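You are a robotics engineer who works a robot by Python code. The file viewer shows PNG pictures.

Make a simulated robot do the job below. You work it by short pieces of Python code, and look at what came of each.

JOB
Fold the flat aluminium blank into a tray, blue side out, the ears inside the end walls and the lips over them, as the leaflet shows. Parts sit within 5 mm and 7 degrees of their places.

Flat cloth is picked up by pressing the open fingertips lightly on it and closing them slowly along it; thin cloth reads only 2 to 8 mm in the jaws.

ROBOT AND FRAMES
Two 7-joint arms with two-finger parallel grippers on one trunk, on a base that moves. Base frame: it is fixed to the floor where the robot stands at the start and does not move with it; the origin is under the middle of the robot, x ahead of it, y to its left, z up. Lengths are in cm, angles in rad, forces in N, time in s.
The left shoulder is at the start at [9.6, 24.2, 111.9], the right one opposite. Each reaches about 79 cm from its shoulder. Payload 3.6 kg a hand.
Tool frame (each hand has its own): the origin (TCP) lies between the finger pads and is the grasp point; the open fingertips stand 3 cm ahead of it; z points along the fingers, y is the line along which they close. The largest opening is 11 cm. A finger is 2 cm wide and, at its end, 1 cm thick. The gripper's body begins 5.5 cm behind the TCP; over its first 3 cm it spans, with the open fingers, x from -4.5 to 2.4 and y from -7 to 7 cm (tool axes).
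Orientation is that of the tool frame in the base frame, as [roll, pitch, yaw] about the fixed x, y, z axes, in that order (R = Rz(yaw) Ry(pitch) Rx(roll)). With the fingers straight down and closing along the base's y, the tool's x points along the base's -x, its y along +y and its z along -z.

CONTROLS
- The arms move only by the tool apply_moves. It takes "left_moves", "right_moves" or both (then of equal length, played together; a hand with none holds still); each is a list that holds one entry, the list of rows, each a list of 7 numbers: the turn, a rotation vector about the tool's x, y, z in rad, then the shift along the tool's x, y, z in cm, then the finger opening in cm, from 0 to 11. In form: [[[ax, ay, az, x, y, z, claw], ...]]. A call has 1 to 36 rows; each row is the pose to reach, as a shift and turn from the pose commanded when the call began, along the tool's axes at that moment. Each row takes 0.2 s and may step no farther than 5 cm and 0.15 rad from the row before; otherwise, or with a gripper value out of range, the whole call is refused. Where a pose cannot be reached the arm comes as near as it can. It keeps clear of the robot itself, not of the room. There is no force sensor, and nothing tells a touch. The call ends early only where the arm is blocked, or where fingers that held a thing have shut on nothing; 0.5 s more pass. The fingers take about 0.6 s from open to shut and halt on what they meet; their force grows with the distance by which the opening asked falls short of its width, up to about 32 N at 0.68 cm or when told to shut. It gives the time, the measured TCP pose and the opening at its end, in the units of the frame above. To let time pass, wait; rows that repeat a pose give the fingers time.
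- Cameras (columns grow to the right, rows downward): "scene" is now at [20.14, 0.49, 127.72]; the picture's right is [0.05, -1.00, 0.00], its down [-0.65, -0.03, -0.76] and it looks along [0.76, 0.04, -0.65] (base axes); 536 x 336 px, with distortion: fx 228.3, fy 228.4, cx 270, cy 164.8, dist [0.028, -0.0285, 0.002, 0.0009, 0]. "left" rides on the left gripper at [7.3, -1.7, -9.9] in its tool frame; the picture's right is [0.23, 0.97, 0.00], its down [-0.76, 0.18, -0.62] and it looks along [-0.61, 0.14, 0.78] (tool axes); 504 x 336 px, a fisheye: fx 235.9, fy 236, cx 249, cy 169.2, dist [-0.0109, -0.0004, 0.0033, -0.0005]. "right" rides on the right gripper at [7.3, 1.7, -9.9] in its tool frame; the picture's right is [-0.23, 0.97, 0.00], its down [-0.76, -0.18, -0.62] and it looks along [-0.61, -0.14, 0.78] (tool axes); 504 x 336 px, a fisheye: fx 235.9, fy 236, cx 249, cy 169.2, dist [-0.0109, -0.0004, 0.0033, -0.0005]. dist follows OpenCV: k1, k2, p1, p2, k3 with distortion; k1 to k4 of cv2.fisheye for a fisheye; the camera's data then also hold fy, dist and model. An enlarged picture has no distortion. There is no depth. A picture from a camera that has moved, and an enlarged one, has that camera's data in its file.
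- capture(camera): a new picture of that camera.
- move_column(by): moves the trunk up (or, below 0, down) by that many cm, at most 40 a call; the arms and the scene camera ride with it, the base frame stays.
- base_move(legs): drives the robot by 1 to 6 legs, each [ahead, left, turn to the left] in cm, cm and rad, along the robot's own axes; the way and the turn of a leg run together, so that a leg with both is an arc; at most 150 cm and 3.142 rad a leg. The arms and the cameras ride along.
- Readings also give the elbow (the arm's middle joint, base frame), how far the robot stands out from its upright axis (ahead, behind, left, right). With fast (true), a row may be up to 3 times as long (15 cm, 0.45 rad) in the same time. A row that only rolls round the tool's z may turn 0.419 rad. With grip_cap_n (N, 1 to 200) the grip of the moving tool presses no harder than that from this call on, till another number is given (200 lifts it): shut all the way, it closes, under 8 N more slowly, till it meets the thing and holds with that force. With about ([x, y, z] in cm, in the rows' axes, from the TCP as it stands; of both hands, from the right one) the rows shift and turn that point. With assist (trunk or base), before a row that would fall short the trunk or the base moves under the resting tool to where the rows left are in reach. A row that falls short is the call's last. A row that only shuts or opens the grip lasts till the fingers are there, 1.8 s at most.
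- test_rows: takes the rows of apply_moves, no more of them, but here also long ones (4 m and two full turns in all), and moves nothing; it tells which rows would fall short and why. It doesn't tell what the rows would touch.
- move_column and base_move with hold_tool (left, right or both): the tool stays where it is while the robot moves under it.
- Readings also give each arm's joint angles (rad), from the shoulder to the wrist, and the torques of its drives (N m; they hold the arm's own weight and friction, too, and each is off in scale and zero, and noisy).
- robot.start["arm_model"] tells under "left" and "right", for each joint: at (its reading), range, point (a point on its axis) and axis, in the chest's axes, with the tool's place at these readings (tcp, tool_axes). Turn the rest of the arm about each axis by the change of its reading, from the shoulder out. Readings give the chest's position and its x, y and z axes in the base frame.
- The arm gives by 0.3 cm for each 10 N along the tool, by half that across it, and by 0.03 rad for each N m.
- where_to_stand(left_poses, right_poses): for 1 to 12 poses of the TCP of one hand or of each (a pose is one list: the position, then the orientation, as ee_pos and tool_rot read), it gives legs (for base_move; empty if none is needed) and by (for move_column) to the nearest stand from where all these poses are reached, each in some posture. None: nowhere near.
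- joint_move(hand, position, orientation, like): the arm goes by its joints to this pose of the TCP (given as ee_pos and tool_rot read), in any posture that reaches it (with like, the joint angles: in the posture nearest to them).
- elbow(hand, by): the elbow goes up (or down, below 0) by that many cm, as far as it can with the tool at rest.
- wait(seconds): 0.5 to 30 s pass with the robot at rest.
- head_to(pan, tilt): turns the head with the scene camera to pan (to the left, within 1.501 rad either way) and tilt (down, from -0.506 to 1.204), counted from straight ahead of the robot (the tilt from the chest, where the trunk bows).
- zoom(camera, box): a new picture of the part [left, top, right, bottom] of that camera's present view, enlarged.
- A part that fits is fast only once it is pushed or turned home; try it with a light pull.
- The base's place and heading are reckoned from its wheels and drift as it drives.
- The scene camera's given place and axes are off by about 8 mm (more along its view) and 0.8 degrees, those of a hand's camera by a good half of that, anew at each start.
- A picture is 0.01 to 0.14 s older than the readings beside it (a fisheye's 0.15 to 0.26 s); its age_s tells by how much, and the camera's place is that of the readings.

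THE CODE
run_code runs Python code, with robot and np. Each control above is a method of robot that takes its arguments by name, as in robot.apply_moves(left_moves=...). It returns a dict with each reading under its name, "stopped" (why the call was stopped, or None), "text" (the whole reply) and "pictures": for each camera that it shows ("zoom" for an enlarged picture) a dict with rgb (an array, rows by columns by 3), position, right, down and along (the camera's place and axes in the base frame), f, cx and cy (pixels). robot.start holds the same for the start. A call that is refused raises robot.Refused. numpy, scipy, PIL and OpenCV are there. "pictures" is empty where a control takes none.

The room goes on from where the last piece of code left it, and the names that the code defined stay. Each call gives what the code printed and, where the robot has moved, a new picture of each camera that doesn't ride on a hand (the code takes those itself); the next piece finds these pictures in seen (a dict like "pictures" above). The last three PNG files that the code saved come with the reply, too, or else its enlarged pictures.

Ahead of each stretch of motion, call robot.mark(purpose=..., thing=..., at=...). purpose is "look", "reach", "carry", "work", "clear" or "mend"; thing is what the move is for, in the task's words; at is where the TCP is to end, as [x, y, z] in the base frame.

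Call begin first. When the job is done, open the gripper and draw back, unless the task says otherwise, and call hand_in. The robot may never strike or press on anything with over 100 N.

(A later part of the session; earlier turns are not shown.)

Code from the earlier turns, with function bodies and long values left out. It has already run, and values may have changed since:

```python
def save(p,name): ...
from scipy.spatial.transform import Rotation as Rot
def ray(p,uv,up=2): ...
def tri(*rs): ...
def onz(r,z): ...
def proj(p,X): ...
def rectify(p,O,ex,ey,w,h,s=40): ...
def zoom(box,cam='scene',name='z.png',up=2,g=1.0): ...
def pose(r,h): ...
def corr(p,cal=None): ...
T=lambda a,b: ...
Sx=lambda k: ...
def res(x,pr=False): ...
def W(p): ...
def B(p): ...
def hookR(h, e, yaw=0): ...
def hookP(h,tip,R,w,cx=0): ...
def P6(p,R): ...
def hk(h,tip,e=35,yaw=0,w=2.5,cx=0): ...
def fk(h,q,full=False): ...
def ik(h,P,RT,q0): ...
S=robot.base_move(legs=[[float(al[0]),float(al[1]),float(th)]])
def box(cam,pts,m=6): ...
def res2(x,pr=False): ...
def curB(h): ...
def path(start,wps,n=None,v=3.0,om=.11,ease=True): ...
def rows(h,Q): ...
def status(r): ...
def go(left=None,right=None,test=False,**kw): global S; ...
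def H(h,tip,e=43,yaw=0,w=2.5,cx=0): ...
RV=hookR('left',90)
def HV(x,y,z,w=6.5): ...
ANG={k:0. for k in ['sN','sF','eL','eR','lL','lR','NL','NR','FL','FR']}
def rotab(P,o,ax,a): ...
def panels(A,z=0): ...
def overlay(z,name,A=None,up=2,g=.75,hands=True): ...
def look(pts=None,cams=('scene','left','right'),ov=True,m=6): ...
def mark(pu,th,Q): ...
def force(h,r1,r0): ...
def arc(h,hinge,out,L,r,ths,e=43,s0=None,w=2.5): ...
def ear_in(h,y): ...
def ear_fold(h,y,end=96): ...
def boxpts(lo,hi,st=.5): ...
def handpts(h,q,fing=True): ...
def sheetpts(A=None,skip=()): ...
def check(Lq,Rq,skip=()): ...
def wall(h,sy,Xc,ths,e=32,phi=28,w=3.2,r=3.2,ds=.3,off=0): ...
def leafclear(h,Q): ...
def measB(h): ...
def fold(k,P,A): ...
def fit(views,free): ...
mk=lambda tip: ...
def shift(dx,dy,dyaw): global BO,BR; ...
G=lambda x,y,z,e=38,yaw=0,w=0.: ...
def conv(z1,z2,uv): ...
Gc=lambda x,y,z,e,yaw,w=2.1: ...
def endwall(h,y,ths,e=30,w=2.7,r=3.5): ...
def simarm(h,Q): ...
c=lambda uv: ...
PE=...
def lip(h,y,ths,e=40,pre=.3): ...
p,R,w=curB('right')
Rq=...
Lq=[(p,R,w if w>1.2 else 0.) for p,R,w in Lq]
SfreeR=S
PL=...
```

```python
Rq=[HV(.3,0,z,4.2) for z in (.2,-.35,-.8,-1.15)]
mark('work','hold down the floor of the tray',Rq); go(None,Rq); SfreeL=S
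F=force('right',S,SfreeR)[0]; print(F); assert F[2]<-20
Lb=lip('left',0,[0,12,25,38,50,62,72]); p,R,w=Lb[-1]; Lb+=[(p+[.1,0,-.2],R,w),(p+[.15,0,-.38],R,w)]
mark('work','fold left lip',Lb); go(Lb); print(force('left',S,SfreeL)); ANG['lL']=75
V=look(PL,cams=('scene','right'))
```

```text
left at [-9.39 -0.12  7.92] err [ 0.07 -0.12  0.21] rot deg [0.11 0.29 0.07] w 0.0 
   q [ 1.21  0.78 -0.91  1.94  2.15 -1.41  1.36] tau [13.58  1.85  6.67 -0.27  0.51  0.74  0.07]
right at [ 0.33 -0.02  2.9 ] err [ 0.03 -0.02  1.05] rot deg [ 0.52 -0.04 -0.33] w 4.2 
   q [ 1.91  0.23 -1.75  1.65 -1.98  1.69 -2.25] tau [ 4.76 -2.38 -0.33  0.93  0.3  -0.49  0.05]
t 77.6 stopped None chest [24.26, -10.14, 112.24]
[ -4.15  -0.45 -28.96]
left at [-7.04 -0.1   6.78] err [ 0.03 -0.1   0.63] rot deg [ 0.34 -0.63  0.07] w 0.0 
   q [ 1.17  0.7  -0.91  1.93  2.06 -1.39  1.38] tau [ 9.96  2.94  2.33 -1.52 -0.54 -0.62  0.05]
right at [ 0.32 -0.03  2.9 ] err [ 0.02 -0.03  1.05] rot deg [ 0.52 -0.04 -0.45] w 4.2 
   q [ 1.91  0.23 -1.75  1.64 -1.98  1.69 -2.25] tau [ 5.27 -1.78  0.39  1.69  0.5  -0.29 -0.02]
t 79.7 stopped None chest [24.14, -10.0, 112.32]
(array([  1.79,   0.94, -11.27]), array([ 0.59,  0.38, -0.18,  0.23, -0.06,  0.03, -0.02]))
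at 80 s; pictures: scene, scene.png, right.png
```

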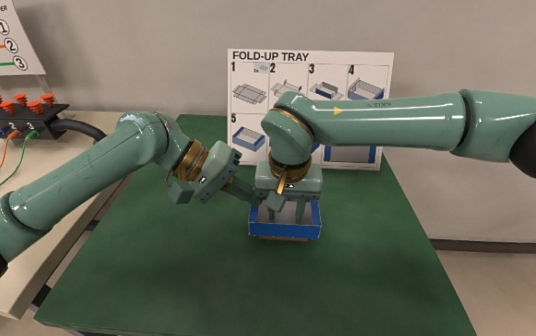

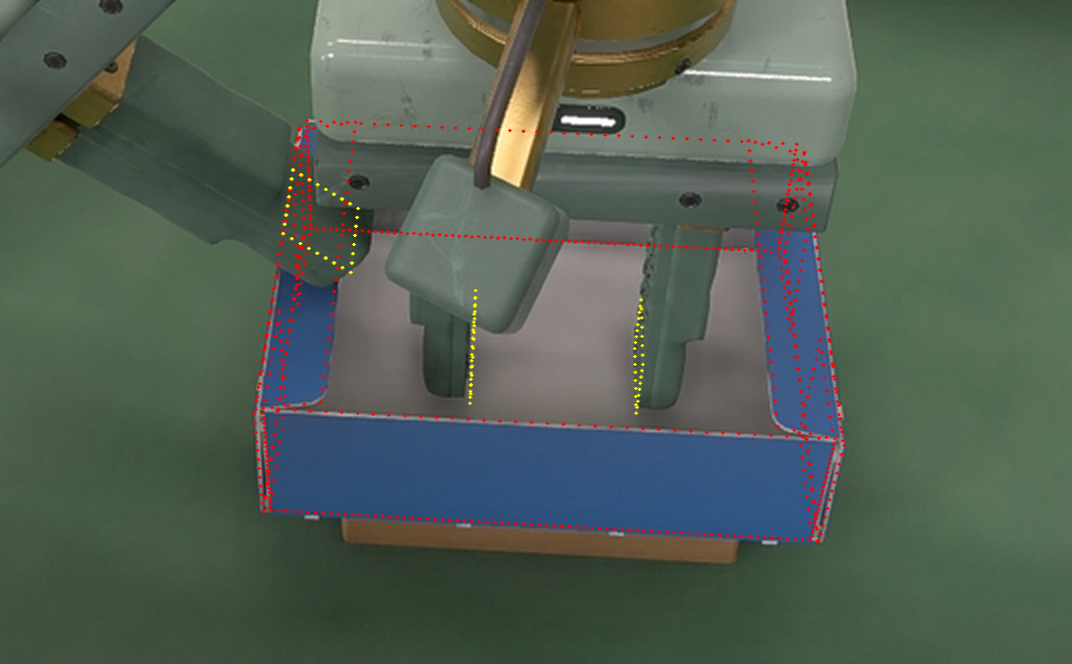

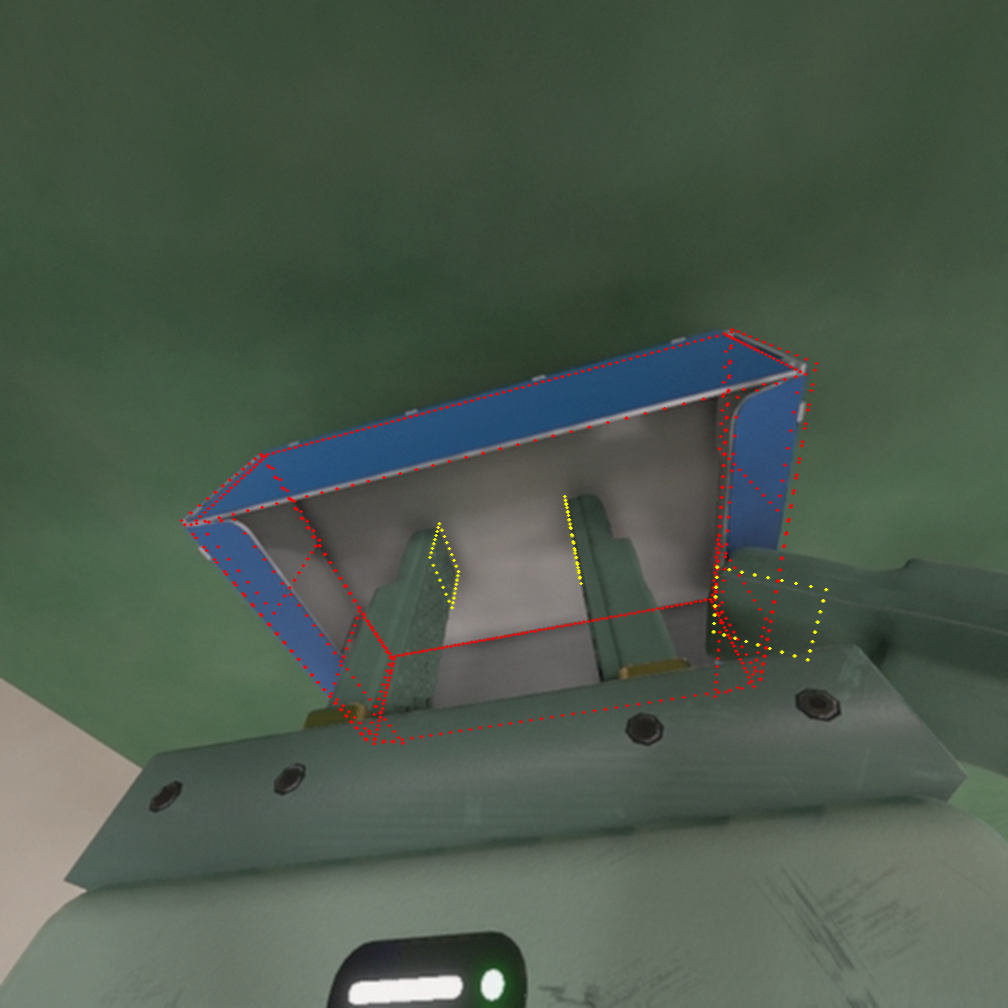

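```python
p,R,w=curB('left')
Lq=[(p+[-.6,0,1.1],R,0.),(p+[-2.0,0,2.2],R,1.5)]
Lq+=path(Lq[-1],[(np.array([-14,0,12.]),hookR('left',47),6),(np.array([-24,-1,18.]),hookR('left',62),11)],n=8)
Rq=[HV(.3,0,-1.0,4.2),HV(.3,0,.4,4.2),HV(.2,0,2.6,4.2),HV(.1,0,4.5,5),HV(0,0,5.3,6.5),HV(0,0,5.5,9),HV(0,0,5.5,11),HV(0,0,5.4,11),HV(0,0,5.2,11),HV(0,0,4.9,11)]
check(Lq,Rq); t=robot.test_rows(left_moves=rows('left',Lq),right_moves=rows('right',Rq))['text']; print(t); assert 'every row' in t
mark('reach','both lips',Rq); go(Lq,Rq); SfreeR=S
PT=[(a*7.5,b*5,z) for a in (-1,1) for b in (-1,1) for z in (-1,5)]
V=look(PT)
```

```text
hands [ 0.6  1.   2.1  3.   3.5  4.9  5.6  7.5  9.1 10.5]
L-sheet [ 0.6  1.8  3.4  5.7  8.6 10.9 13.1 15.1 16.7 17.8]
R-sheet [0.1 0.5 1.6 1.5 1.4 1.3 1.3 1.2 1.1 0.8]
minZ [-1.   0.4  2.6  4.5  5.3  5.5  5.5  5.4  5.2  4.9]
every row is in reach
left at [-23.98  -1.09  18.17] err [ 0.02 -0.09  0.17] rot deg [ 0.17 -0.17  0.3 ] w 10.99 
   q [ 1.66  1.03 -1.02  1.87  2.63 -2.    1.59] tau [13.71  0.38  6.4  -2.57  0.43  0.49  0.08]
right at [-0.1  -0.01  7.85] err [-0.1  -0.01 -0.05] rot deg [ 0.    0.03 -0.22] w 10.96 
   q [ 2.    0.23 -1.72  1.63 -1.9   1.77 -2.31] tau [15.98  0.51  7.53 -0.84  0.08 -0.04  0.  ]
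t 82.3 stopped None chest [24.34, -9.87, 112.5]
at 82 s; pictures: scene, scene.png, left.png, right.png
```

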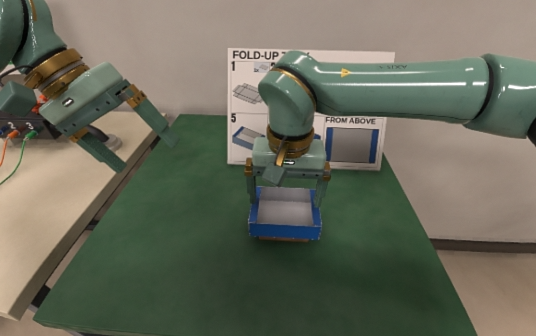

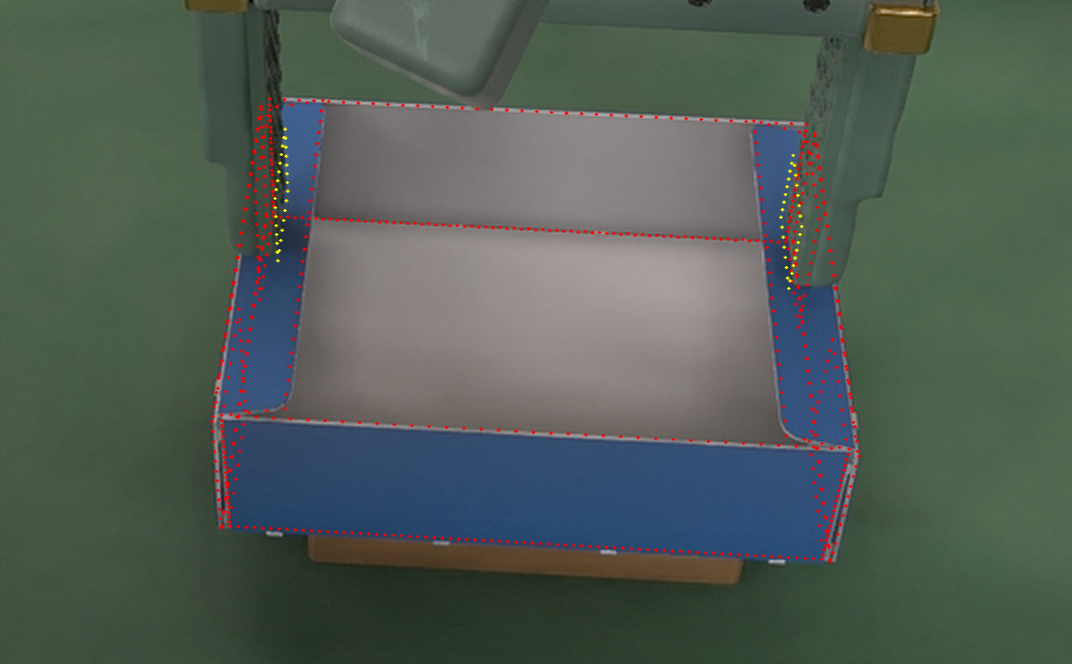

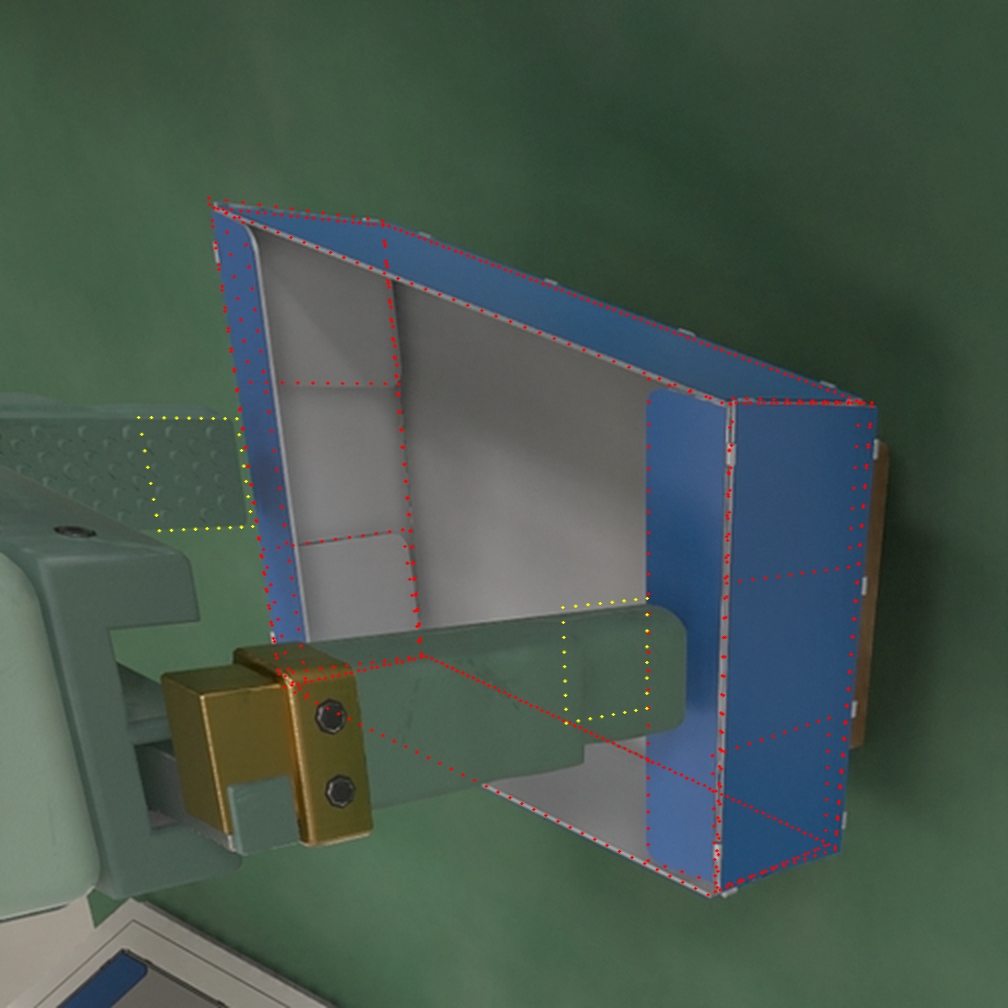

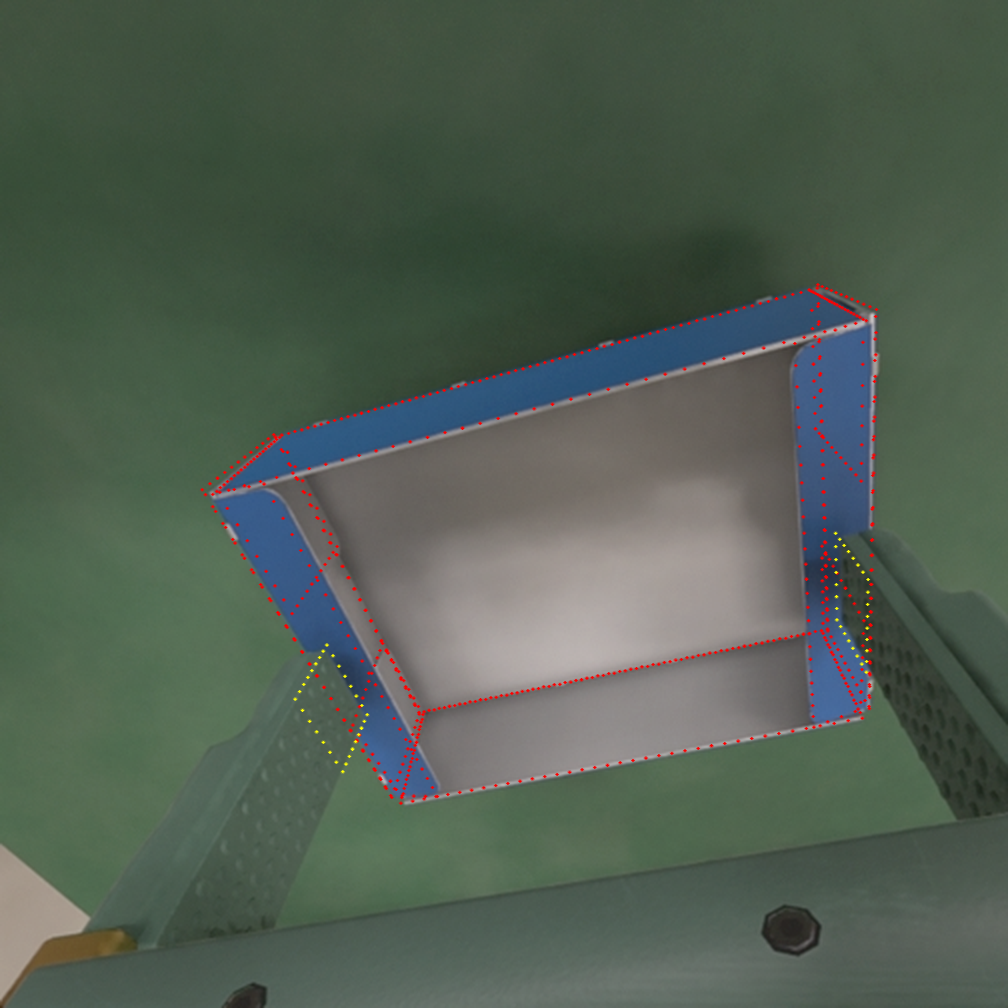

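```python
Rq=[HV(0.03,0,z,11) for z in (4.4,4.0,3.6,3.3,3.1)]
mark('work','press both lips flat',Rq); go(None,Rq); print(force('right',S,SfreeR))
def lipviews():
    global za,zb,zc
    za=zoom(box('scene',[(-7.5,-5,0),(7.5,-5,0),(-7.5,1,5),(7.5,1,5)],2),name='a.png',g=.75)
    zb=zoom(box('right',[(-7,-5,4),(-4,-5,4),(-7,0,4),(-4,0,4)],4),cam='right',name='b.png',g=.75)
    zc=zoom(box('right',[(7,-5,4),(4,-5,4),(7,0,4),(4,0,4)],4),cam='right',name='c.png',g=.75)
lipviews()
```

```text
left at [-23.93  -1.04  18.07] err [ 0.07 -0.04  0.07] rot deg [ 0.17 -0.17  0.3 ] w 10.99 
   q [ 1.66  1.03 -1.02  1.87  2.63 -2.    1.59] tau [12.64  0.84  6.49 -2.57  0.37  0.55  0.05]
right at [0.   0.22 7.18] err [-0.03  0.22  1.08] rot deg [ 0.23  0.15 -0.33] w 10.97 
   q [ 1.99  0.23 -1.72  1.63 -1.92  1.75 -2.29] tau [ 5.42 -1.33  1.11  1.13  0.3  -0.35  0.06]
t 83.4 stopped None chest [24.16, -10.0, 112.44]
(array([ -3.12,  -0.62, -24.28]), array([-0.99,  0.56,  0.32,  0.19, -0.07,  0.03,  0.06]))
at 84 s; pictures: scene, a.png, b.png, c.png
```

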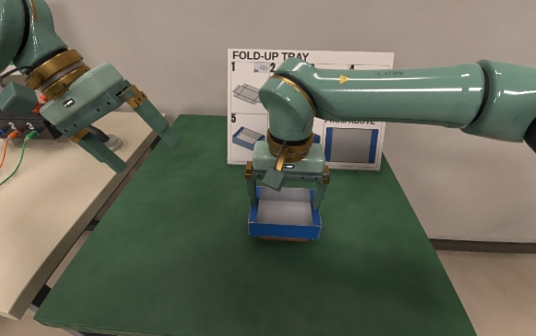

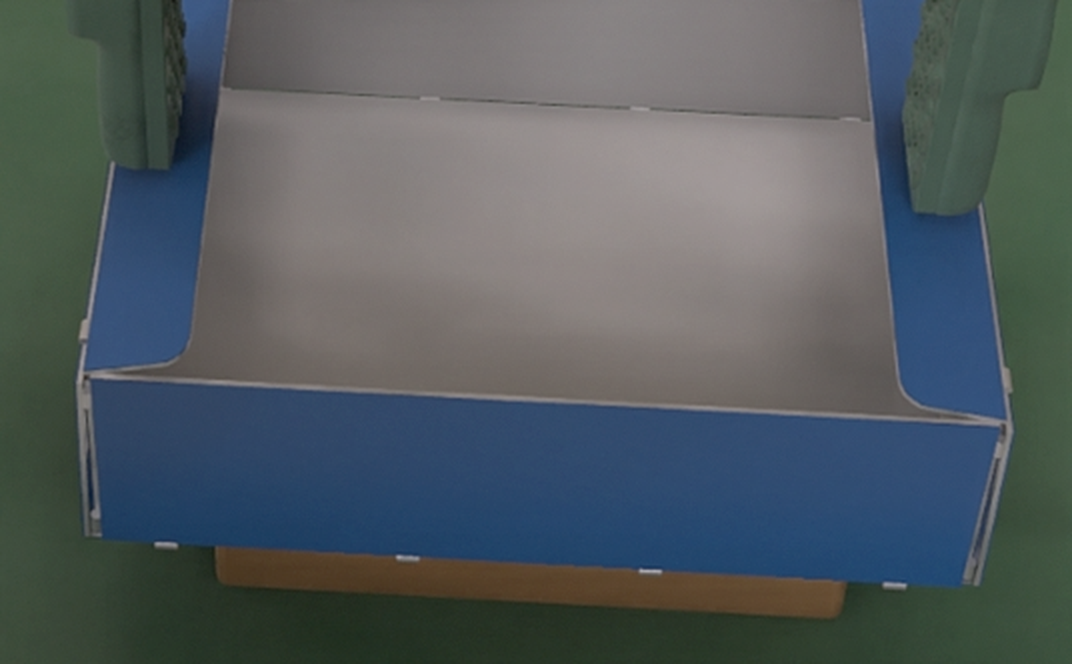

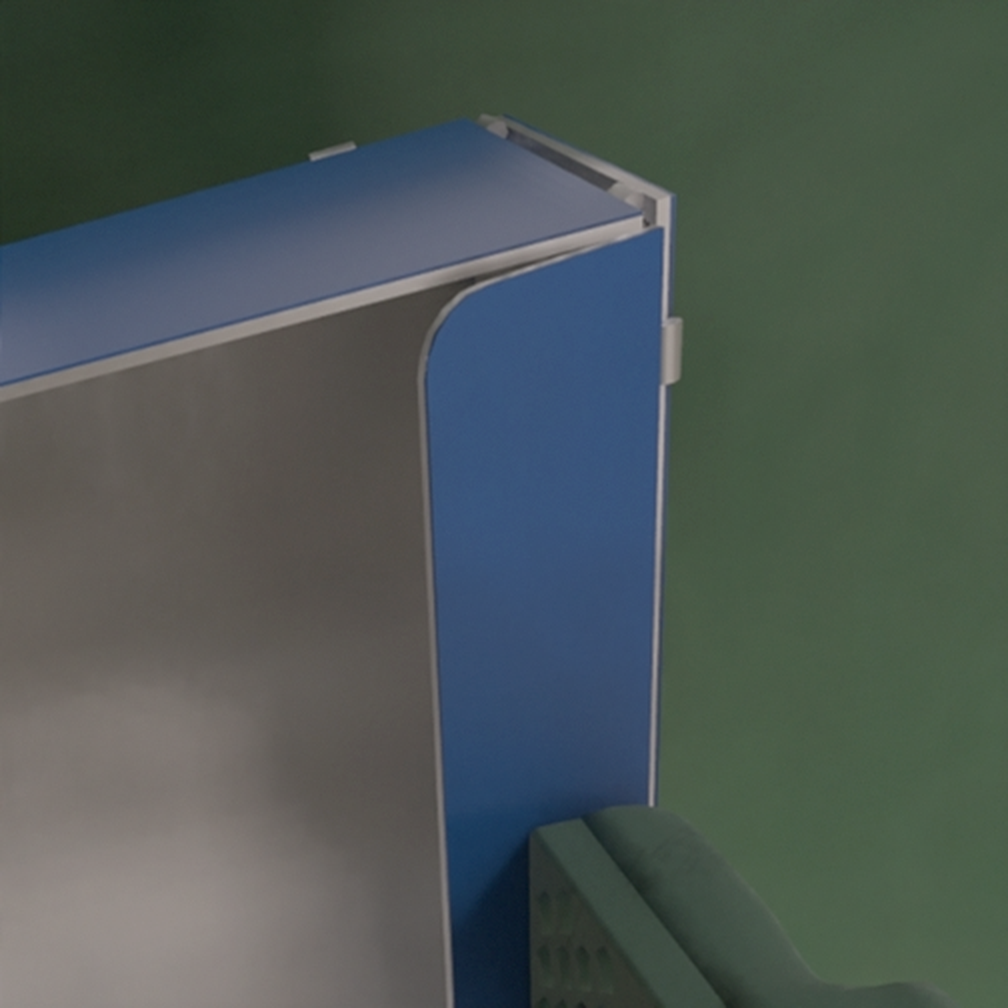

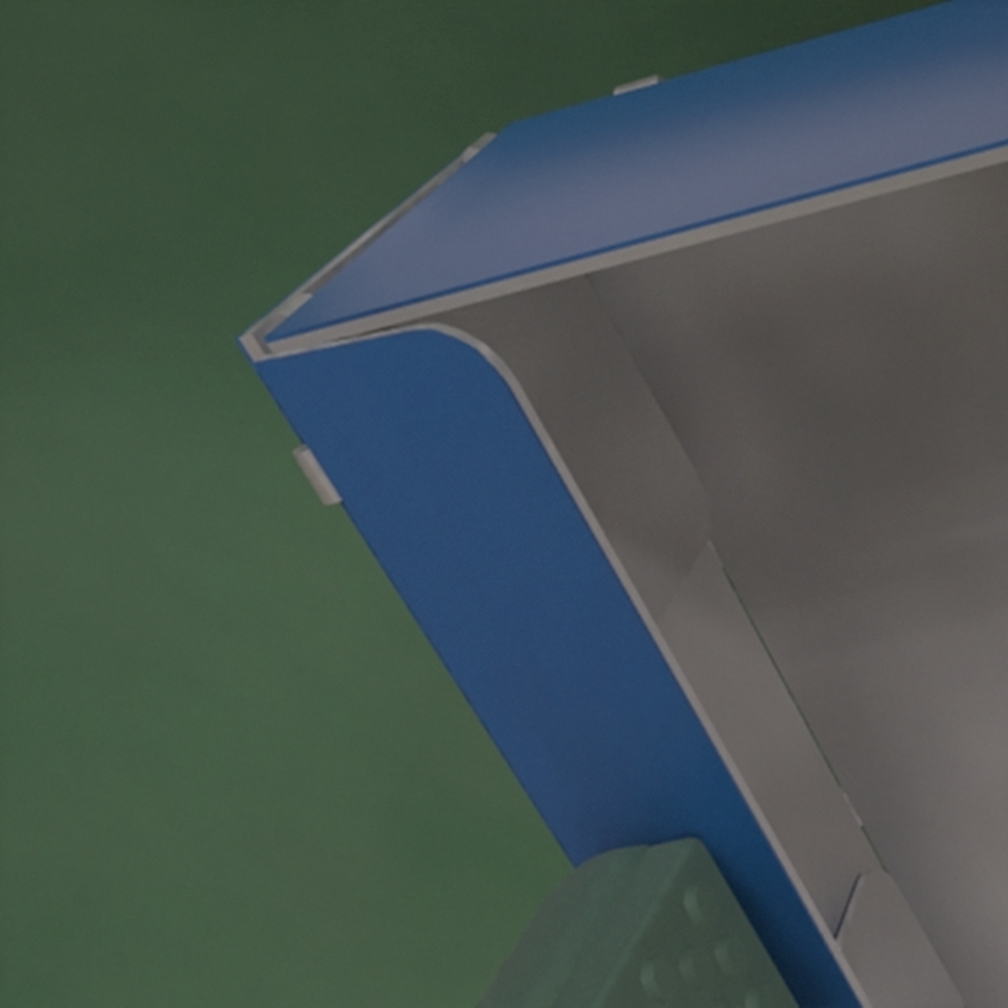

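```python
Rq=[HV(0.03,0,z,11) for z in (2.85,2.6)]
go(None,Rq); print(force('right',S,SfreeR)); lipviews()
```

```text
left at [-23.94  -1.07  18.09] err [ 0.06 -0.07  0.09] rot deg [ 0.29 -0.17  0.3 ] w 10.99 
   q [ 1.66  1.03 -1.02  1.87  2.63 -2.    1.59] tau [13.06  1.07  6.74 -2.61  0.34  0.54  0.04]
right at [0.07 0.12 6.94] err [0.04 0.12 1.34] rot deg [ 0.4   0.26 -0.27] w 10.91 
   q [ 1.99  0.23 -1.72  1.63 -1.92  1.74 -2.29] tau [ 2.76 -1.13 -1.81  1.7   0.24 -0.14  0.  ]
t 84.1 stopped None chest [24.13, -10.0, 112.43]
(array([ -1.6 ,  -0.67, -32.09]), array([-0.61,  0.6 ,  0.24,  0.38, -0.08,  0.  , -0.  ]))
at 84 s; pictures: scene, a.png, b.png, c.png
```

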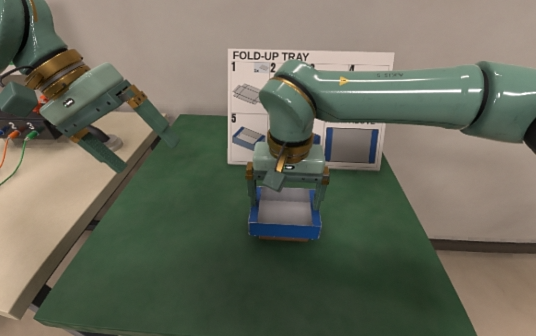

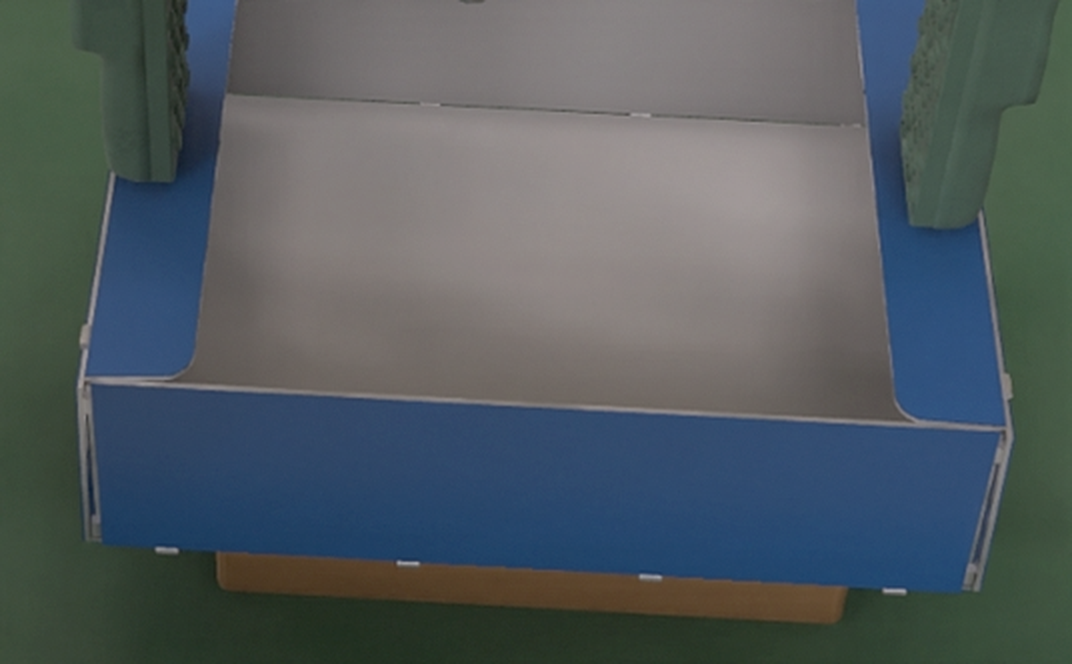

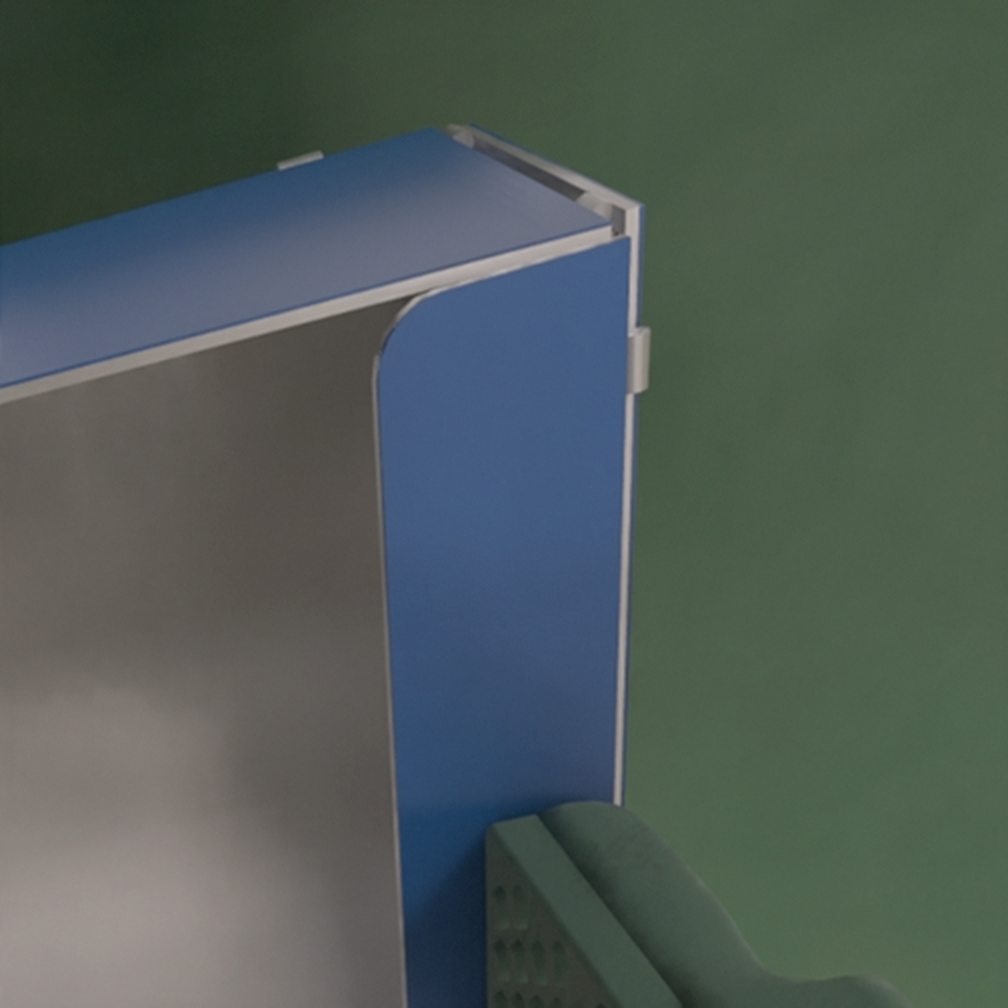

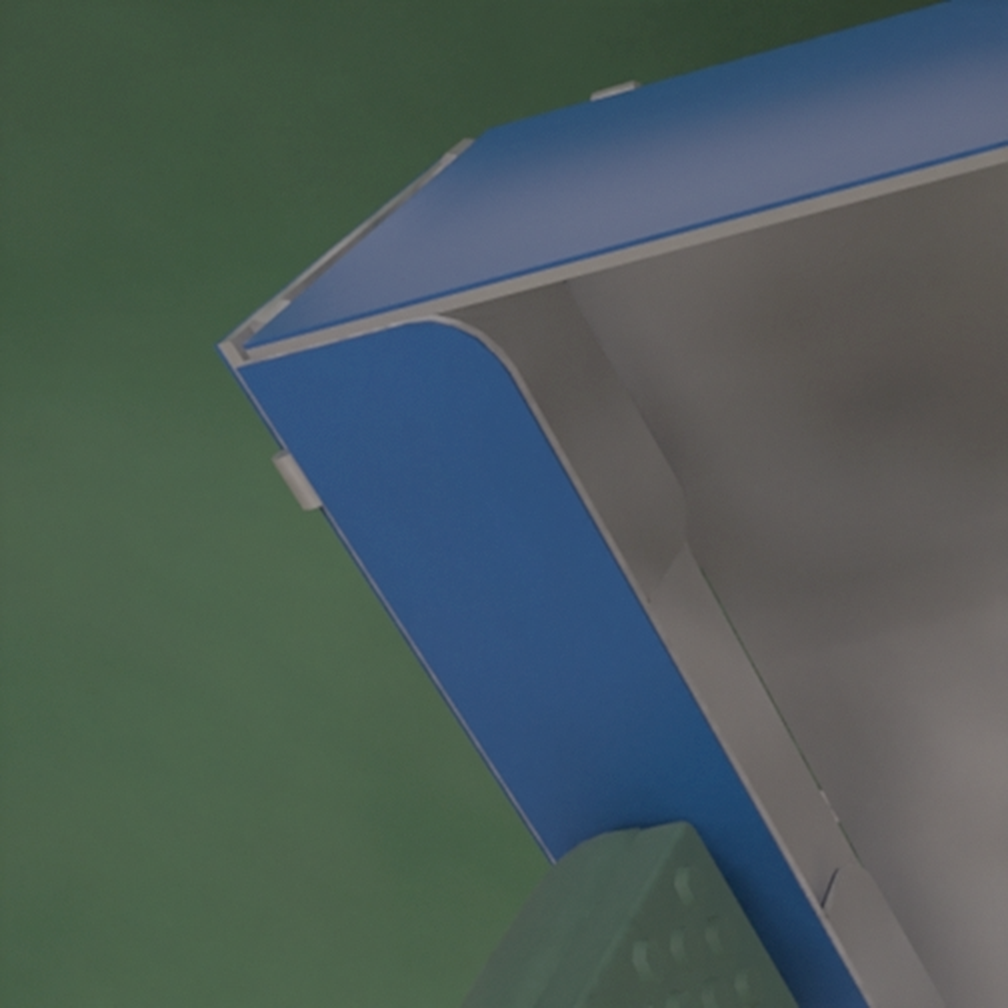

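```python
Rq=[HV(0.03,0,z,11) for z in (2.4,2.2)]
go(None,Rq); print(force('right',S,SfreeR)); lipviews()
```

```text
left at [-24.01  -1.24  18.03] err [-0.01 -0.24  0.03] rot deg [ 0.29 -0.17  0.3 ] w 10.99 
   q [ 1.66  1.03 -1.02  1.87  2.63 -2.    1.59] tau [12.68  0.57  6.54 -2.7   0.4   0.57  0.04]
right at [0.09 0.17 6.91] err [0.06 0.17 1.71] rot deg [ 0.52  0.09 -0.33] w 10.91 
   q [ 1.99  0.22 -1.73  1.63 -1.92  1.74 -2.29] tau [-0.43 -3.31 -3.62  1.69  0.44 -0.5   0.09]
t 84.9 stopped None chest [24.06, -10.08, 112.51]
(array([ -4.5 ,  -0.58, -40.15]), array([-0.65, -0.22,  0.17, -0.21, -0.02,  0.06,  0.09]))
at 85 s; pictures: scene, a.png, b.png, c.png
```

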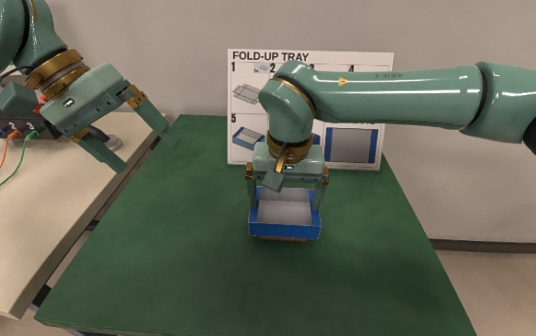

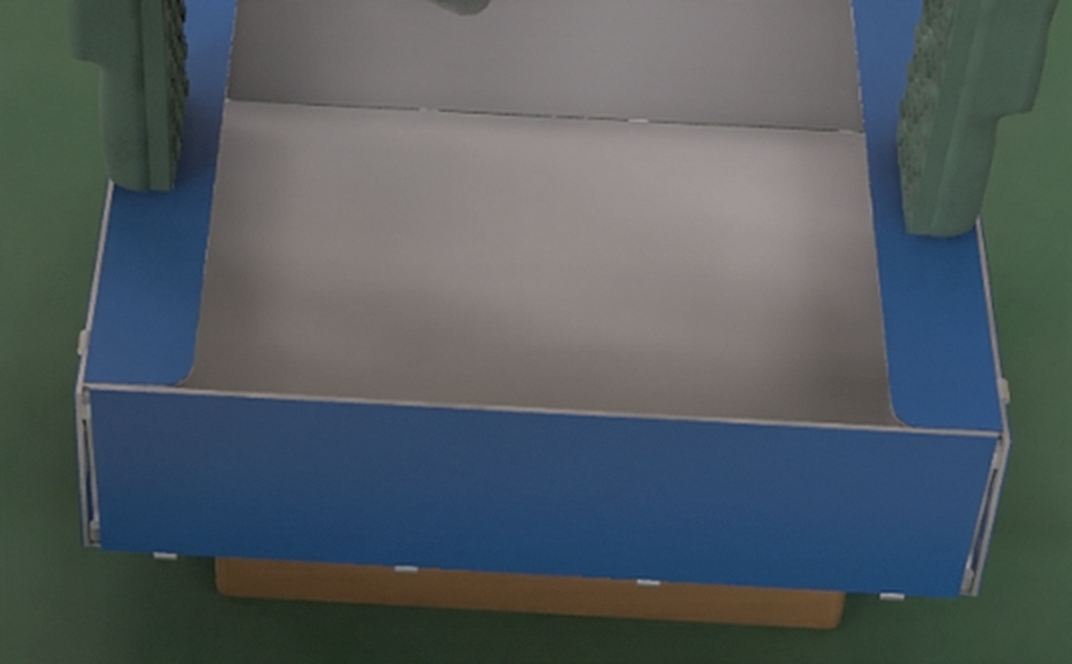

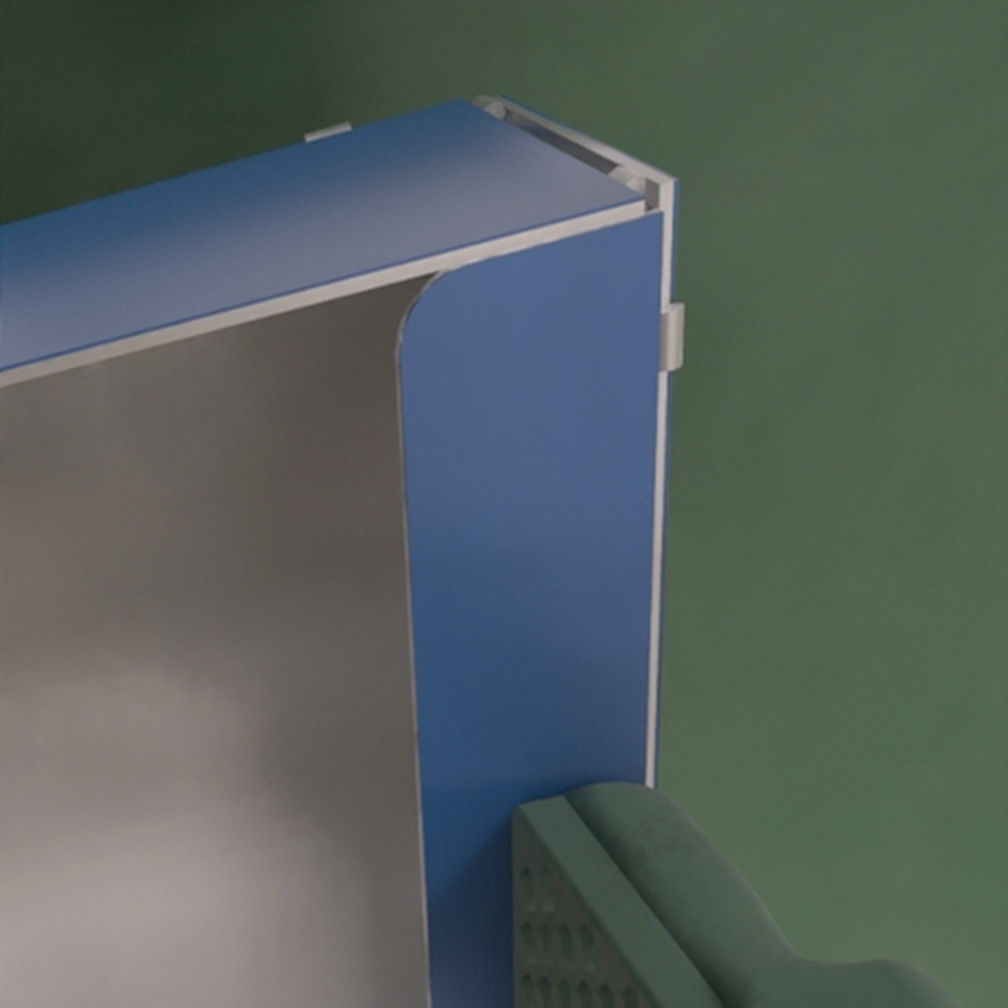

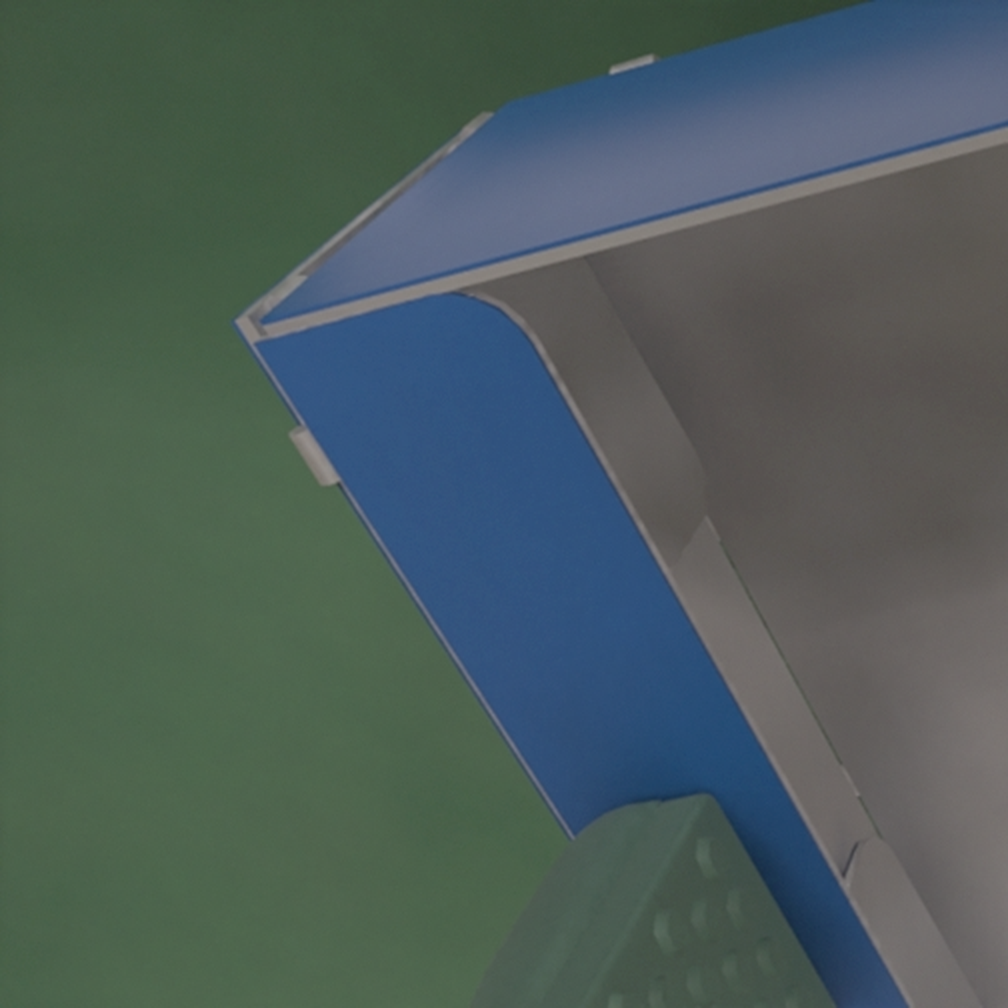

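```python
Rq=[HV(0.03,0,z,11) for z in (3.2,4.3,5.3)]
mark('clear','both lips',Rq); go(None,Rq); ANG['lL']=ANG['lR']=90; lipviews()
```

```text
left at [-23.98  -0.97  18.12] err [0.02 0.03 0.12] rot deg [ 0.17 -0.17  0.3 ] w 10.99 
   q [ 1.67  1.03 -1.02  1.87  2.63 -2.    1.59] tau [13.33  0.51  6.64 -2.87  0.47  0.46  0.02]
right at [0.2  0.02 8.27] err [ 0.17  0.02 -0.03] rot deg [-0.17  0.03 -0.33] w 10.98 
   q [ 2.02  0.23 -1.72  1.63 -1.89  1.77 -2.31] tau [15.22  1.07  7.31 -1.04  0.04 -0.03 -0.04]
t 86.1 stopped None chest [24.4, -9.92, 112.33]
at 86 s; pictures: scene, a.png, b.png, c.png
```

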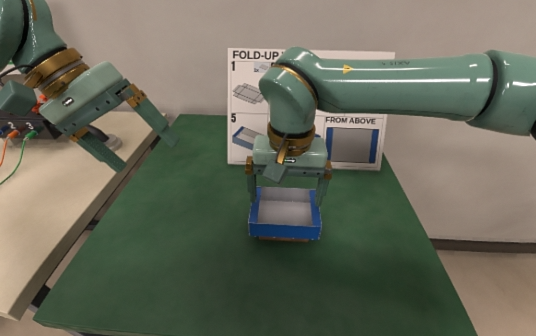

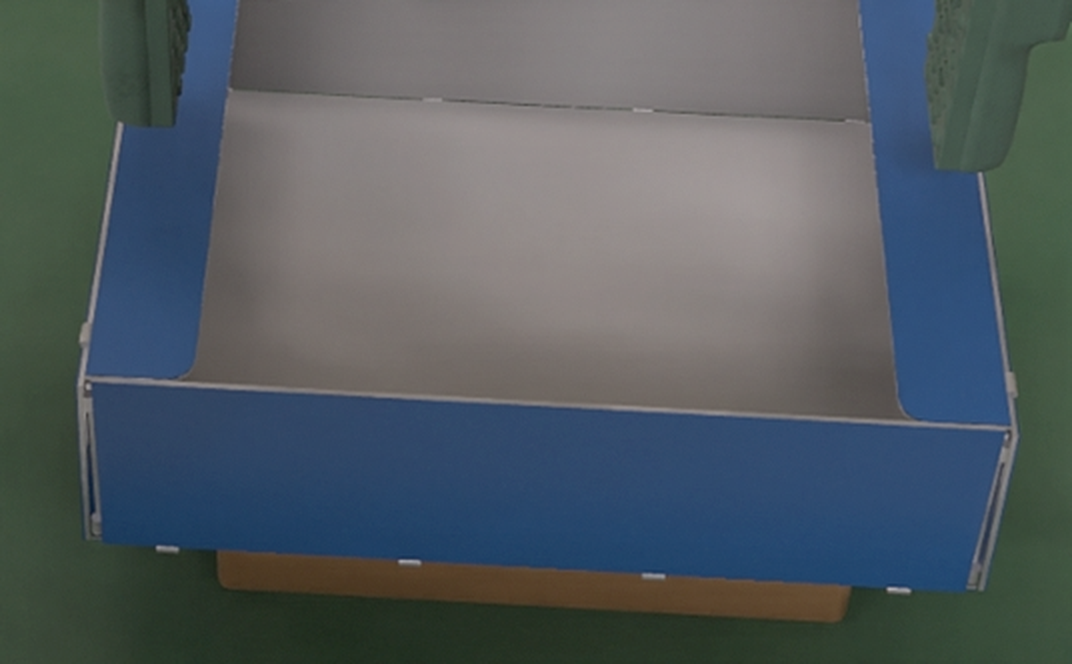

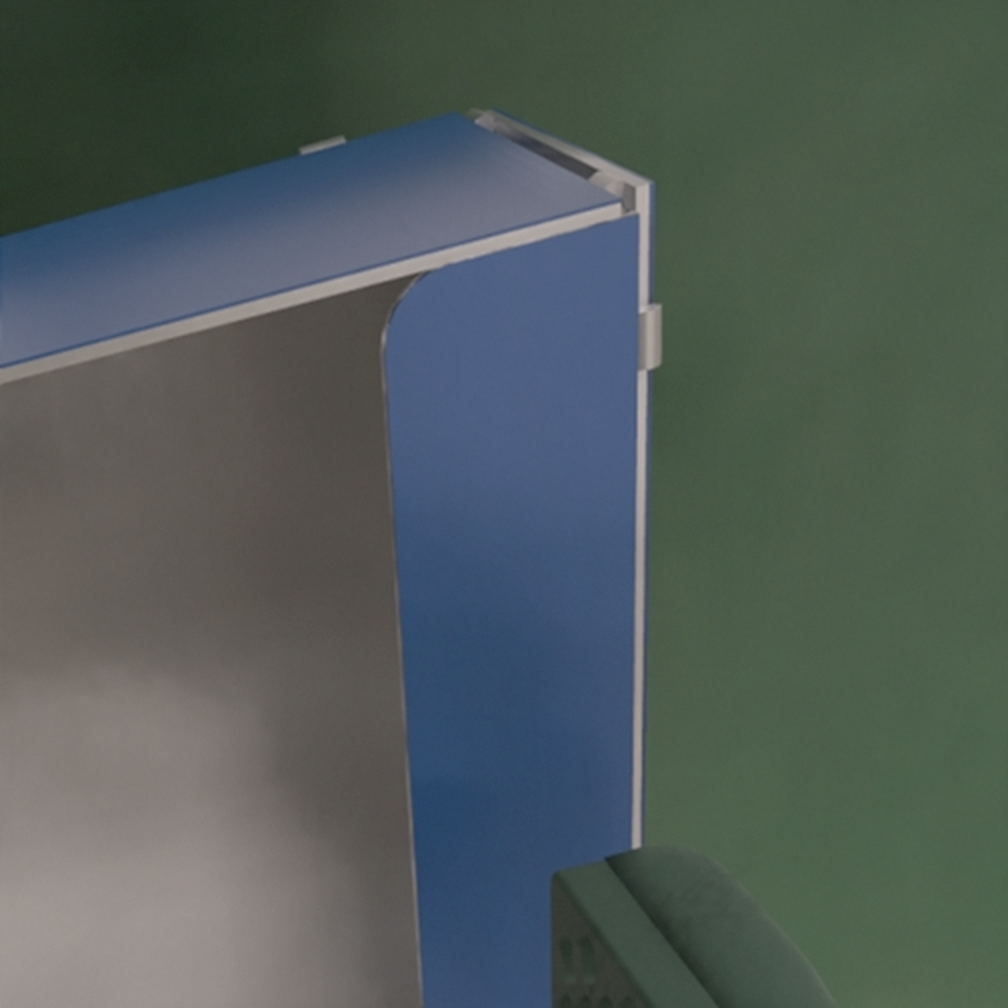

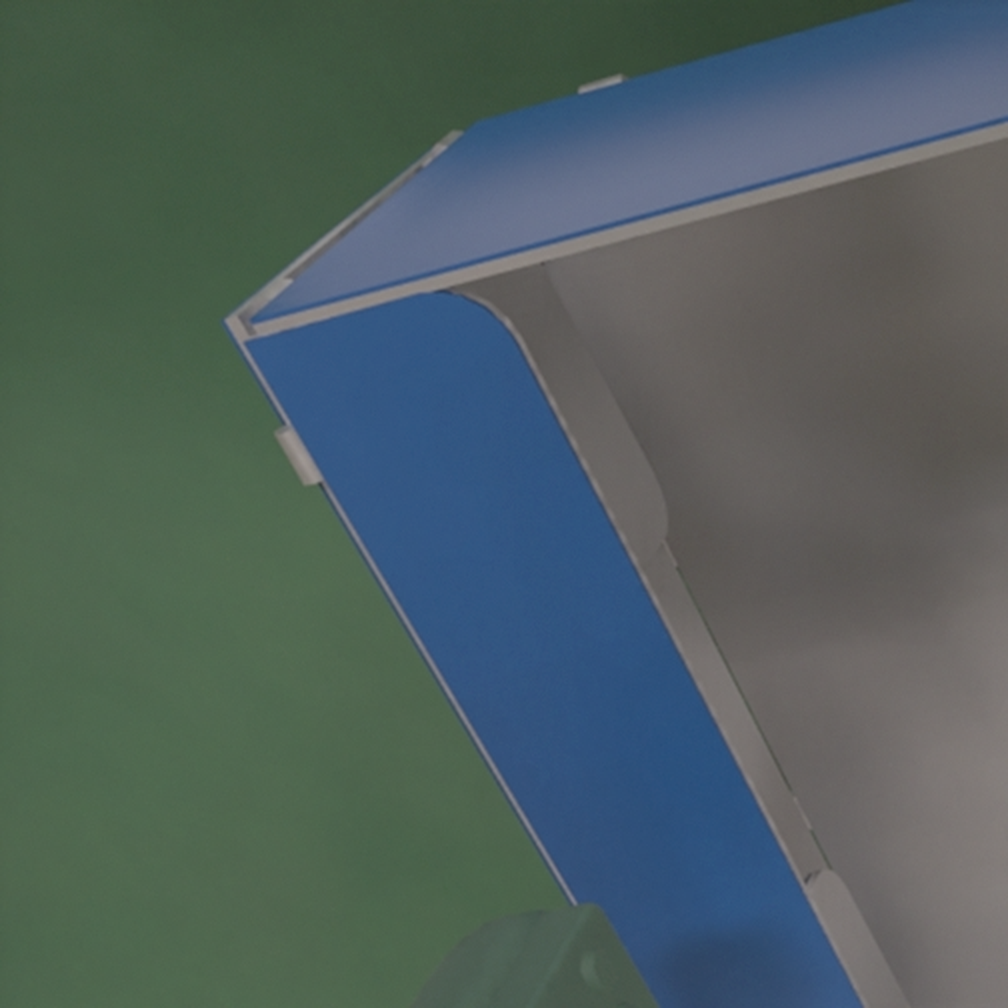

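```python
Rz=lambda a:Rot.from_euler('z',a,degrees=True).as_matrix()@RV
p0=curB('right')[0]
Rq=[(p0,Rz(a),11.) for a in (-12,-33,-55,-75)]+[(np.array([0,.1,z+3.]),Rz(a),11.) for z,a in ((5.1,-83),(4.6,-89),(3.2,-90),(1.4,-90),(0.2,-90))]
check(None,Rq); t=robot.test_rows(right_moves=rows('right',Rq))['text']; print(t); assert 'every row' in t
mark('reach','long walls of the tray',Rq); go(None,Rq)
V=look(PT)
```

```text
hands [10.3  9.1  6.   5.8  6.2  6.4  6.4  6.4  6.6]
L-sheet [17.8 17.8 17.8 17.8 17.8 17.8 17.8 17.8 17.8]
R-sheet [1.5 1.5 1.5 1.5 1.4 1.1 0.9 0.9 0.9]
minZ [5.3 5.3 5.3 5.3 5.1 4.6 3.2 1.4 0.2]
every row is in reach
left at [-23.96  -0.95  18.09] err [0.04 0.05 0.09] rot deg [ 0.17 -0.17  0.3 ] w 10.99 
   q [ 1.67  1.03 -1.02  1.87  2.63 -2.01  1.59] tau [13.34  0.85  6.72 -2.57  0.42  0.53  0.02]
right at [-0.    0.12  3.24] err [-0.    0.02  0.04] rot deg [-0.03  0.11 -0.12] w 10.98 
   q [ 1.81  0.23 -1.62  1.64 -2.13  1.85 -0.75] tau [15.8   0.45  7.4   0.63 -0.03 -0.05  0.01]
t 88.2 stopped None chest [24.28, -9.95, 112.41]
at 88 s; pictures: scene, scene.png, left.png, right.png
```

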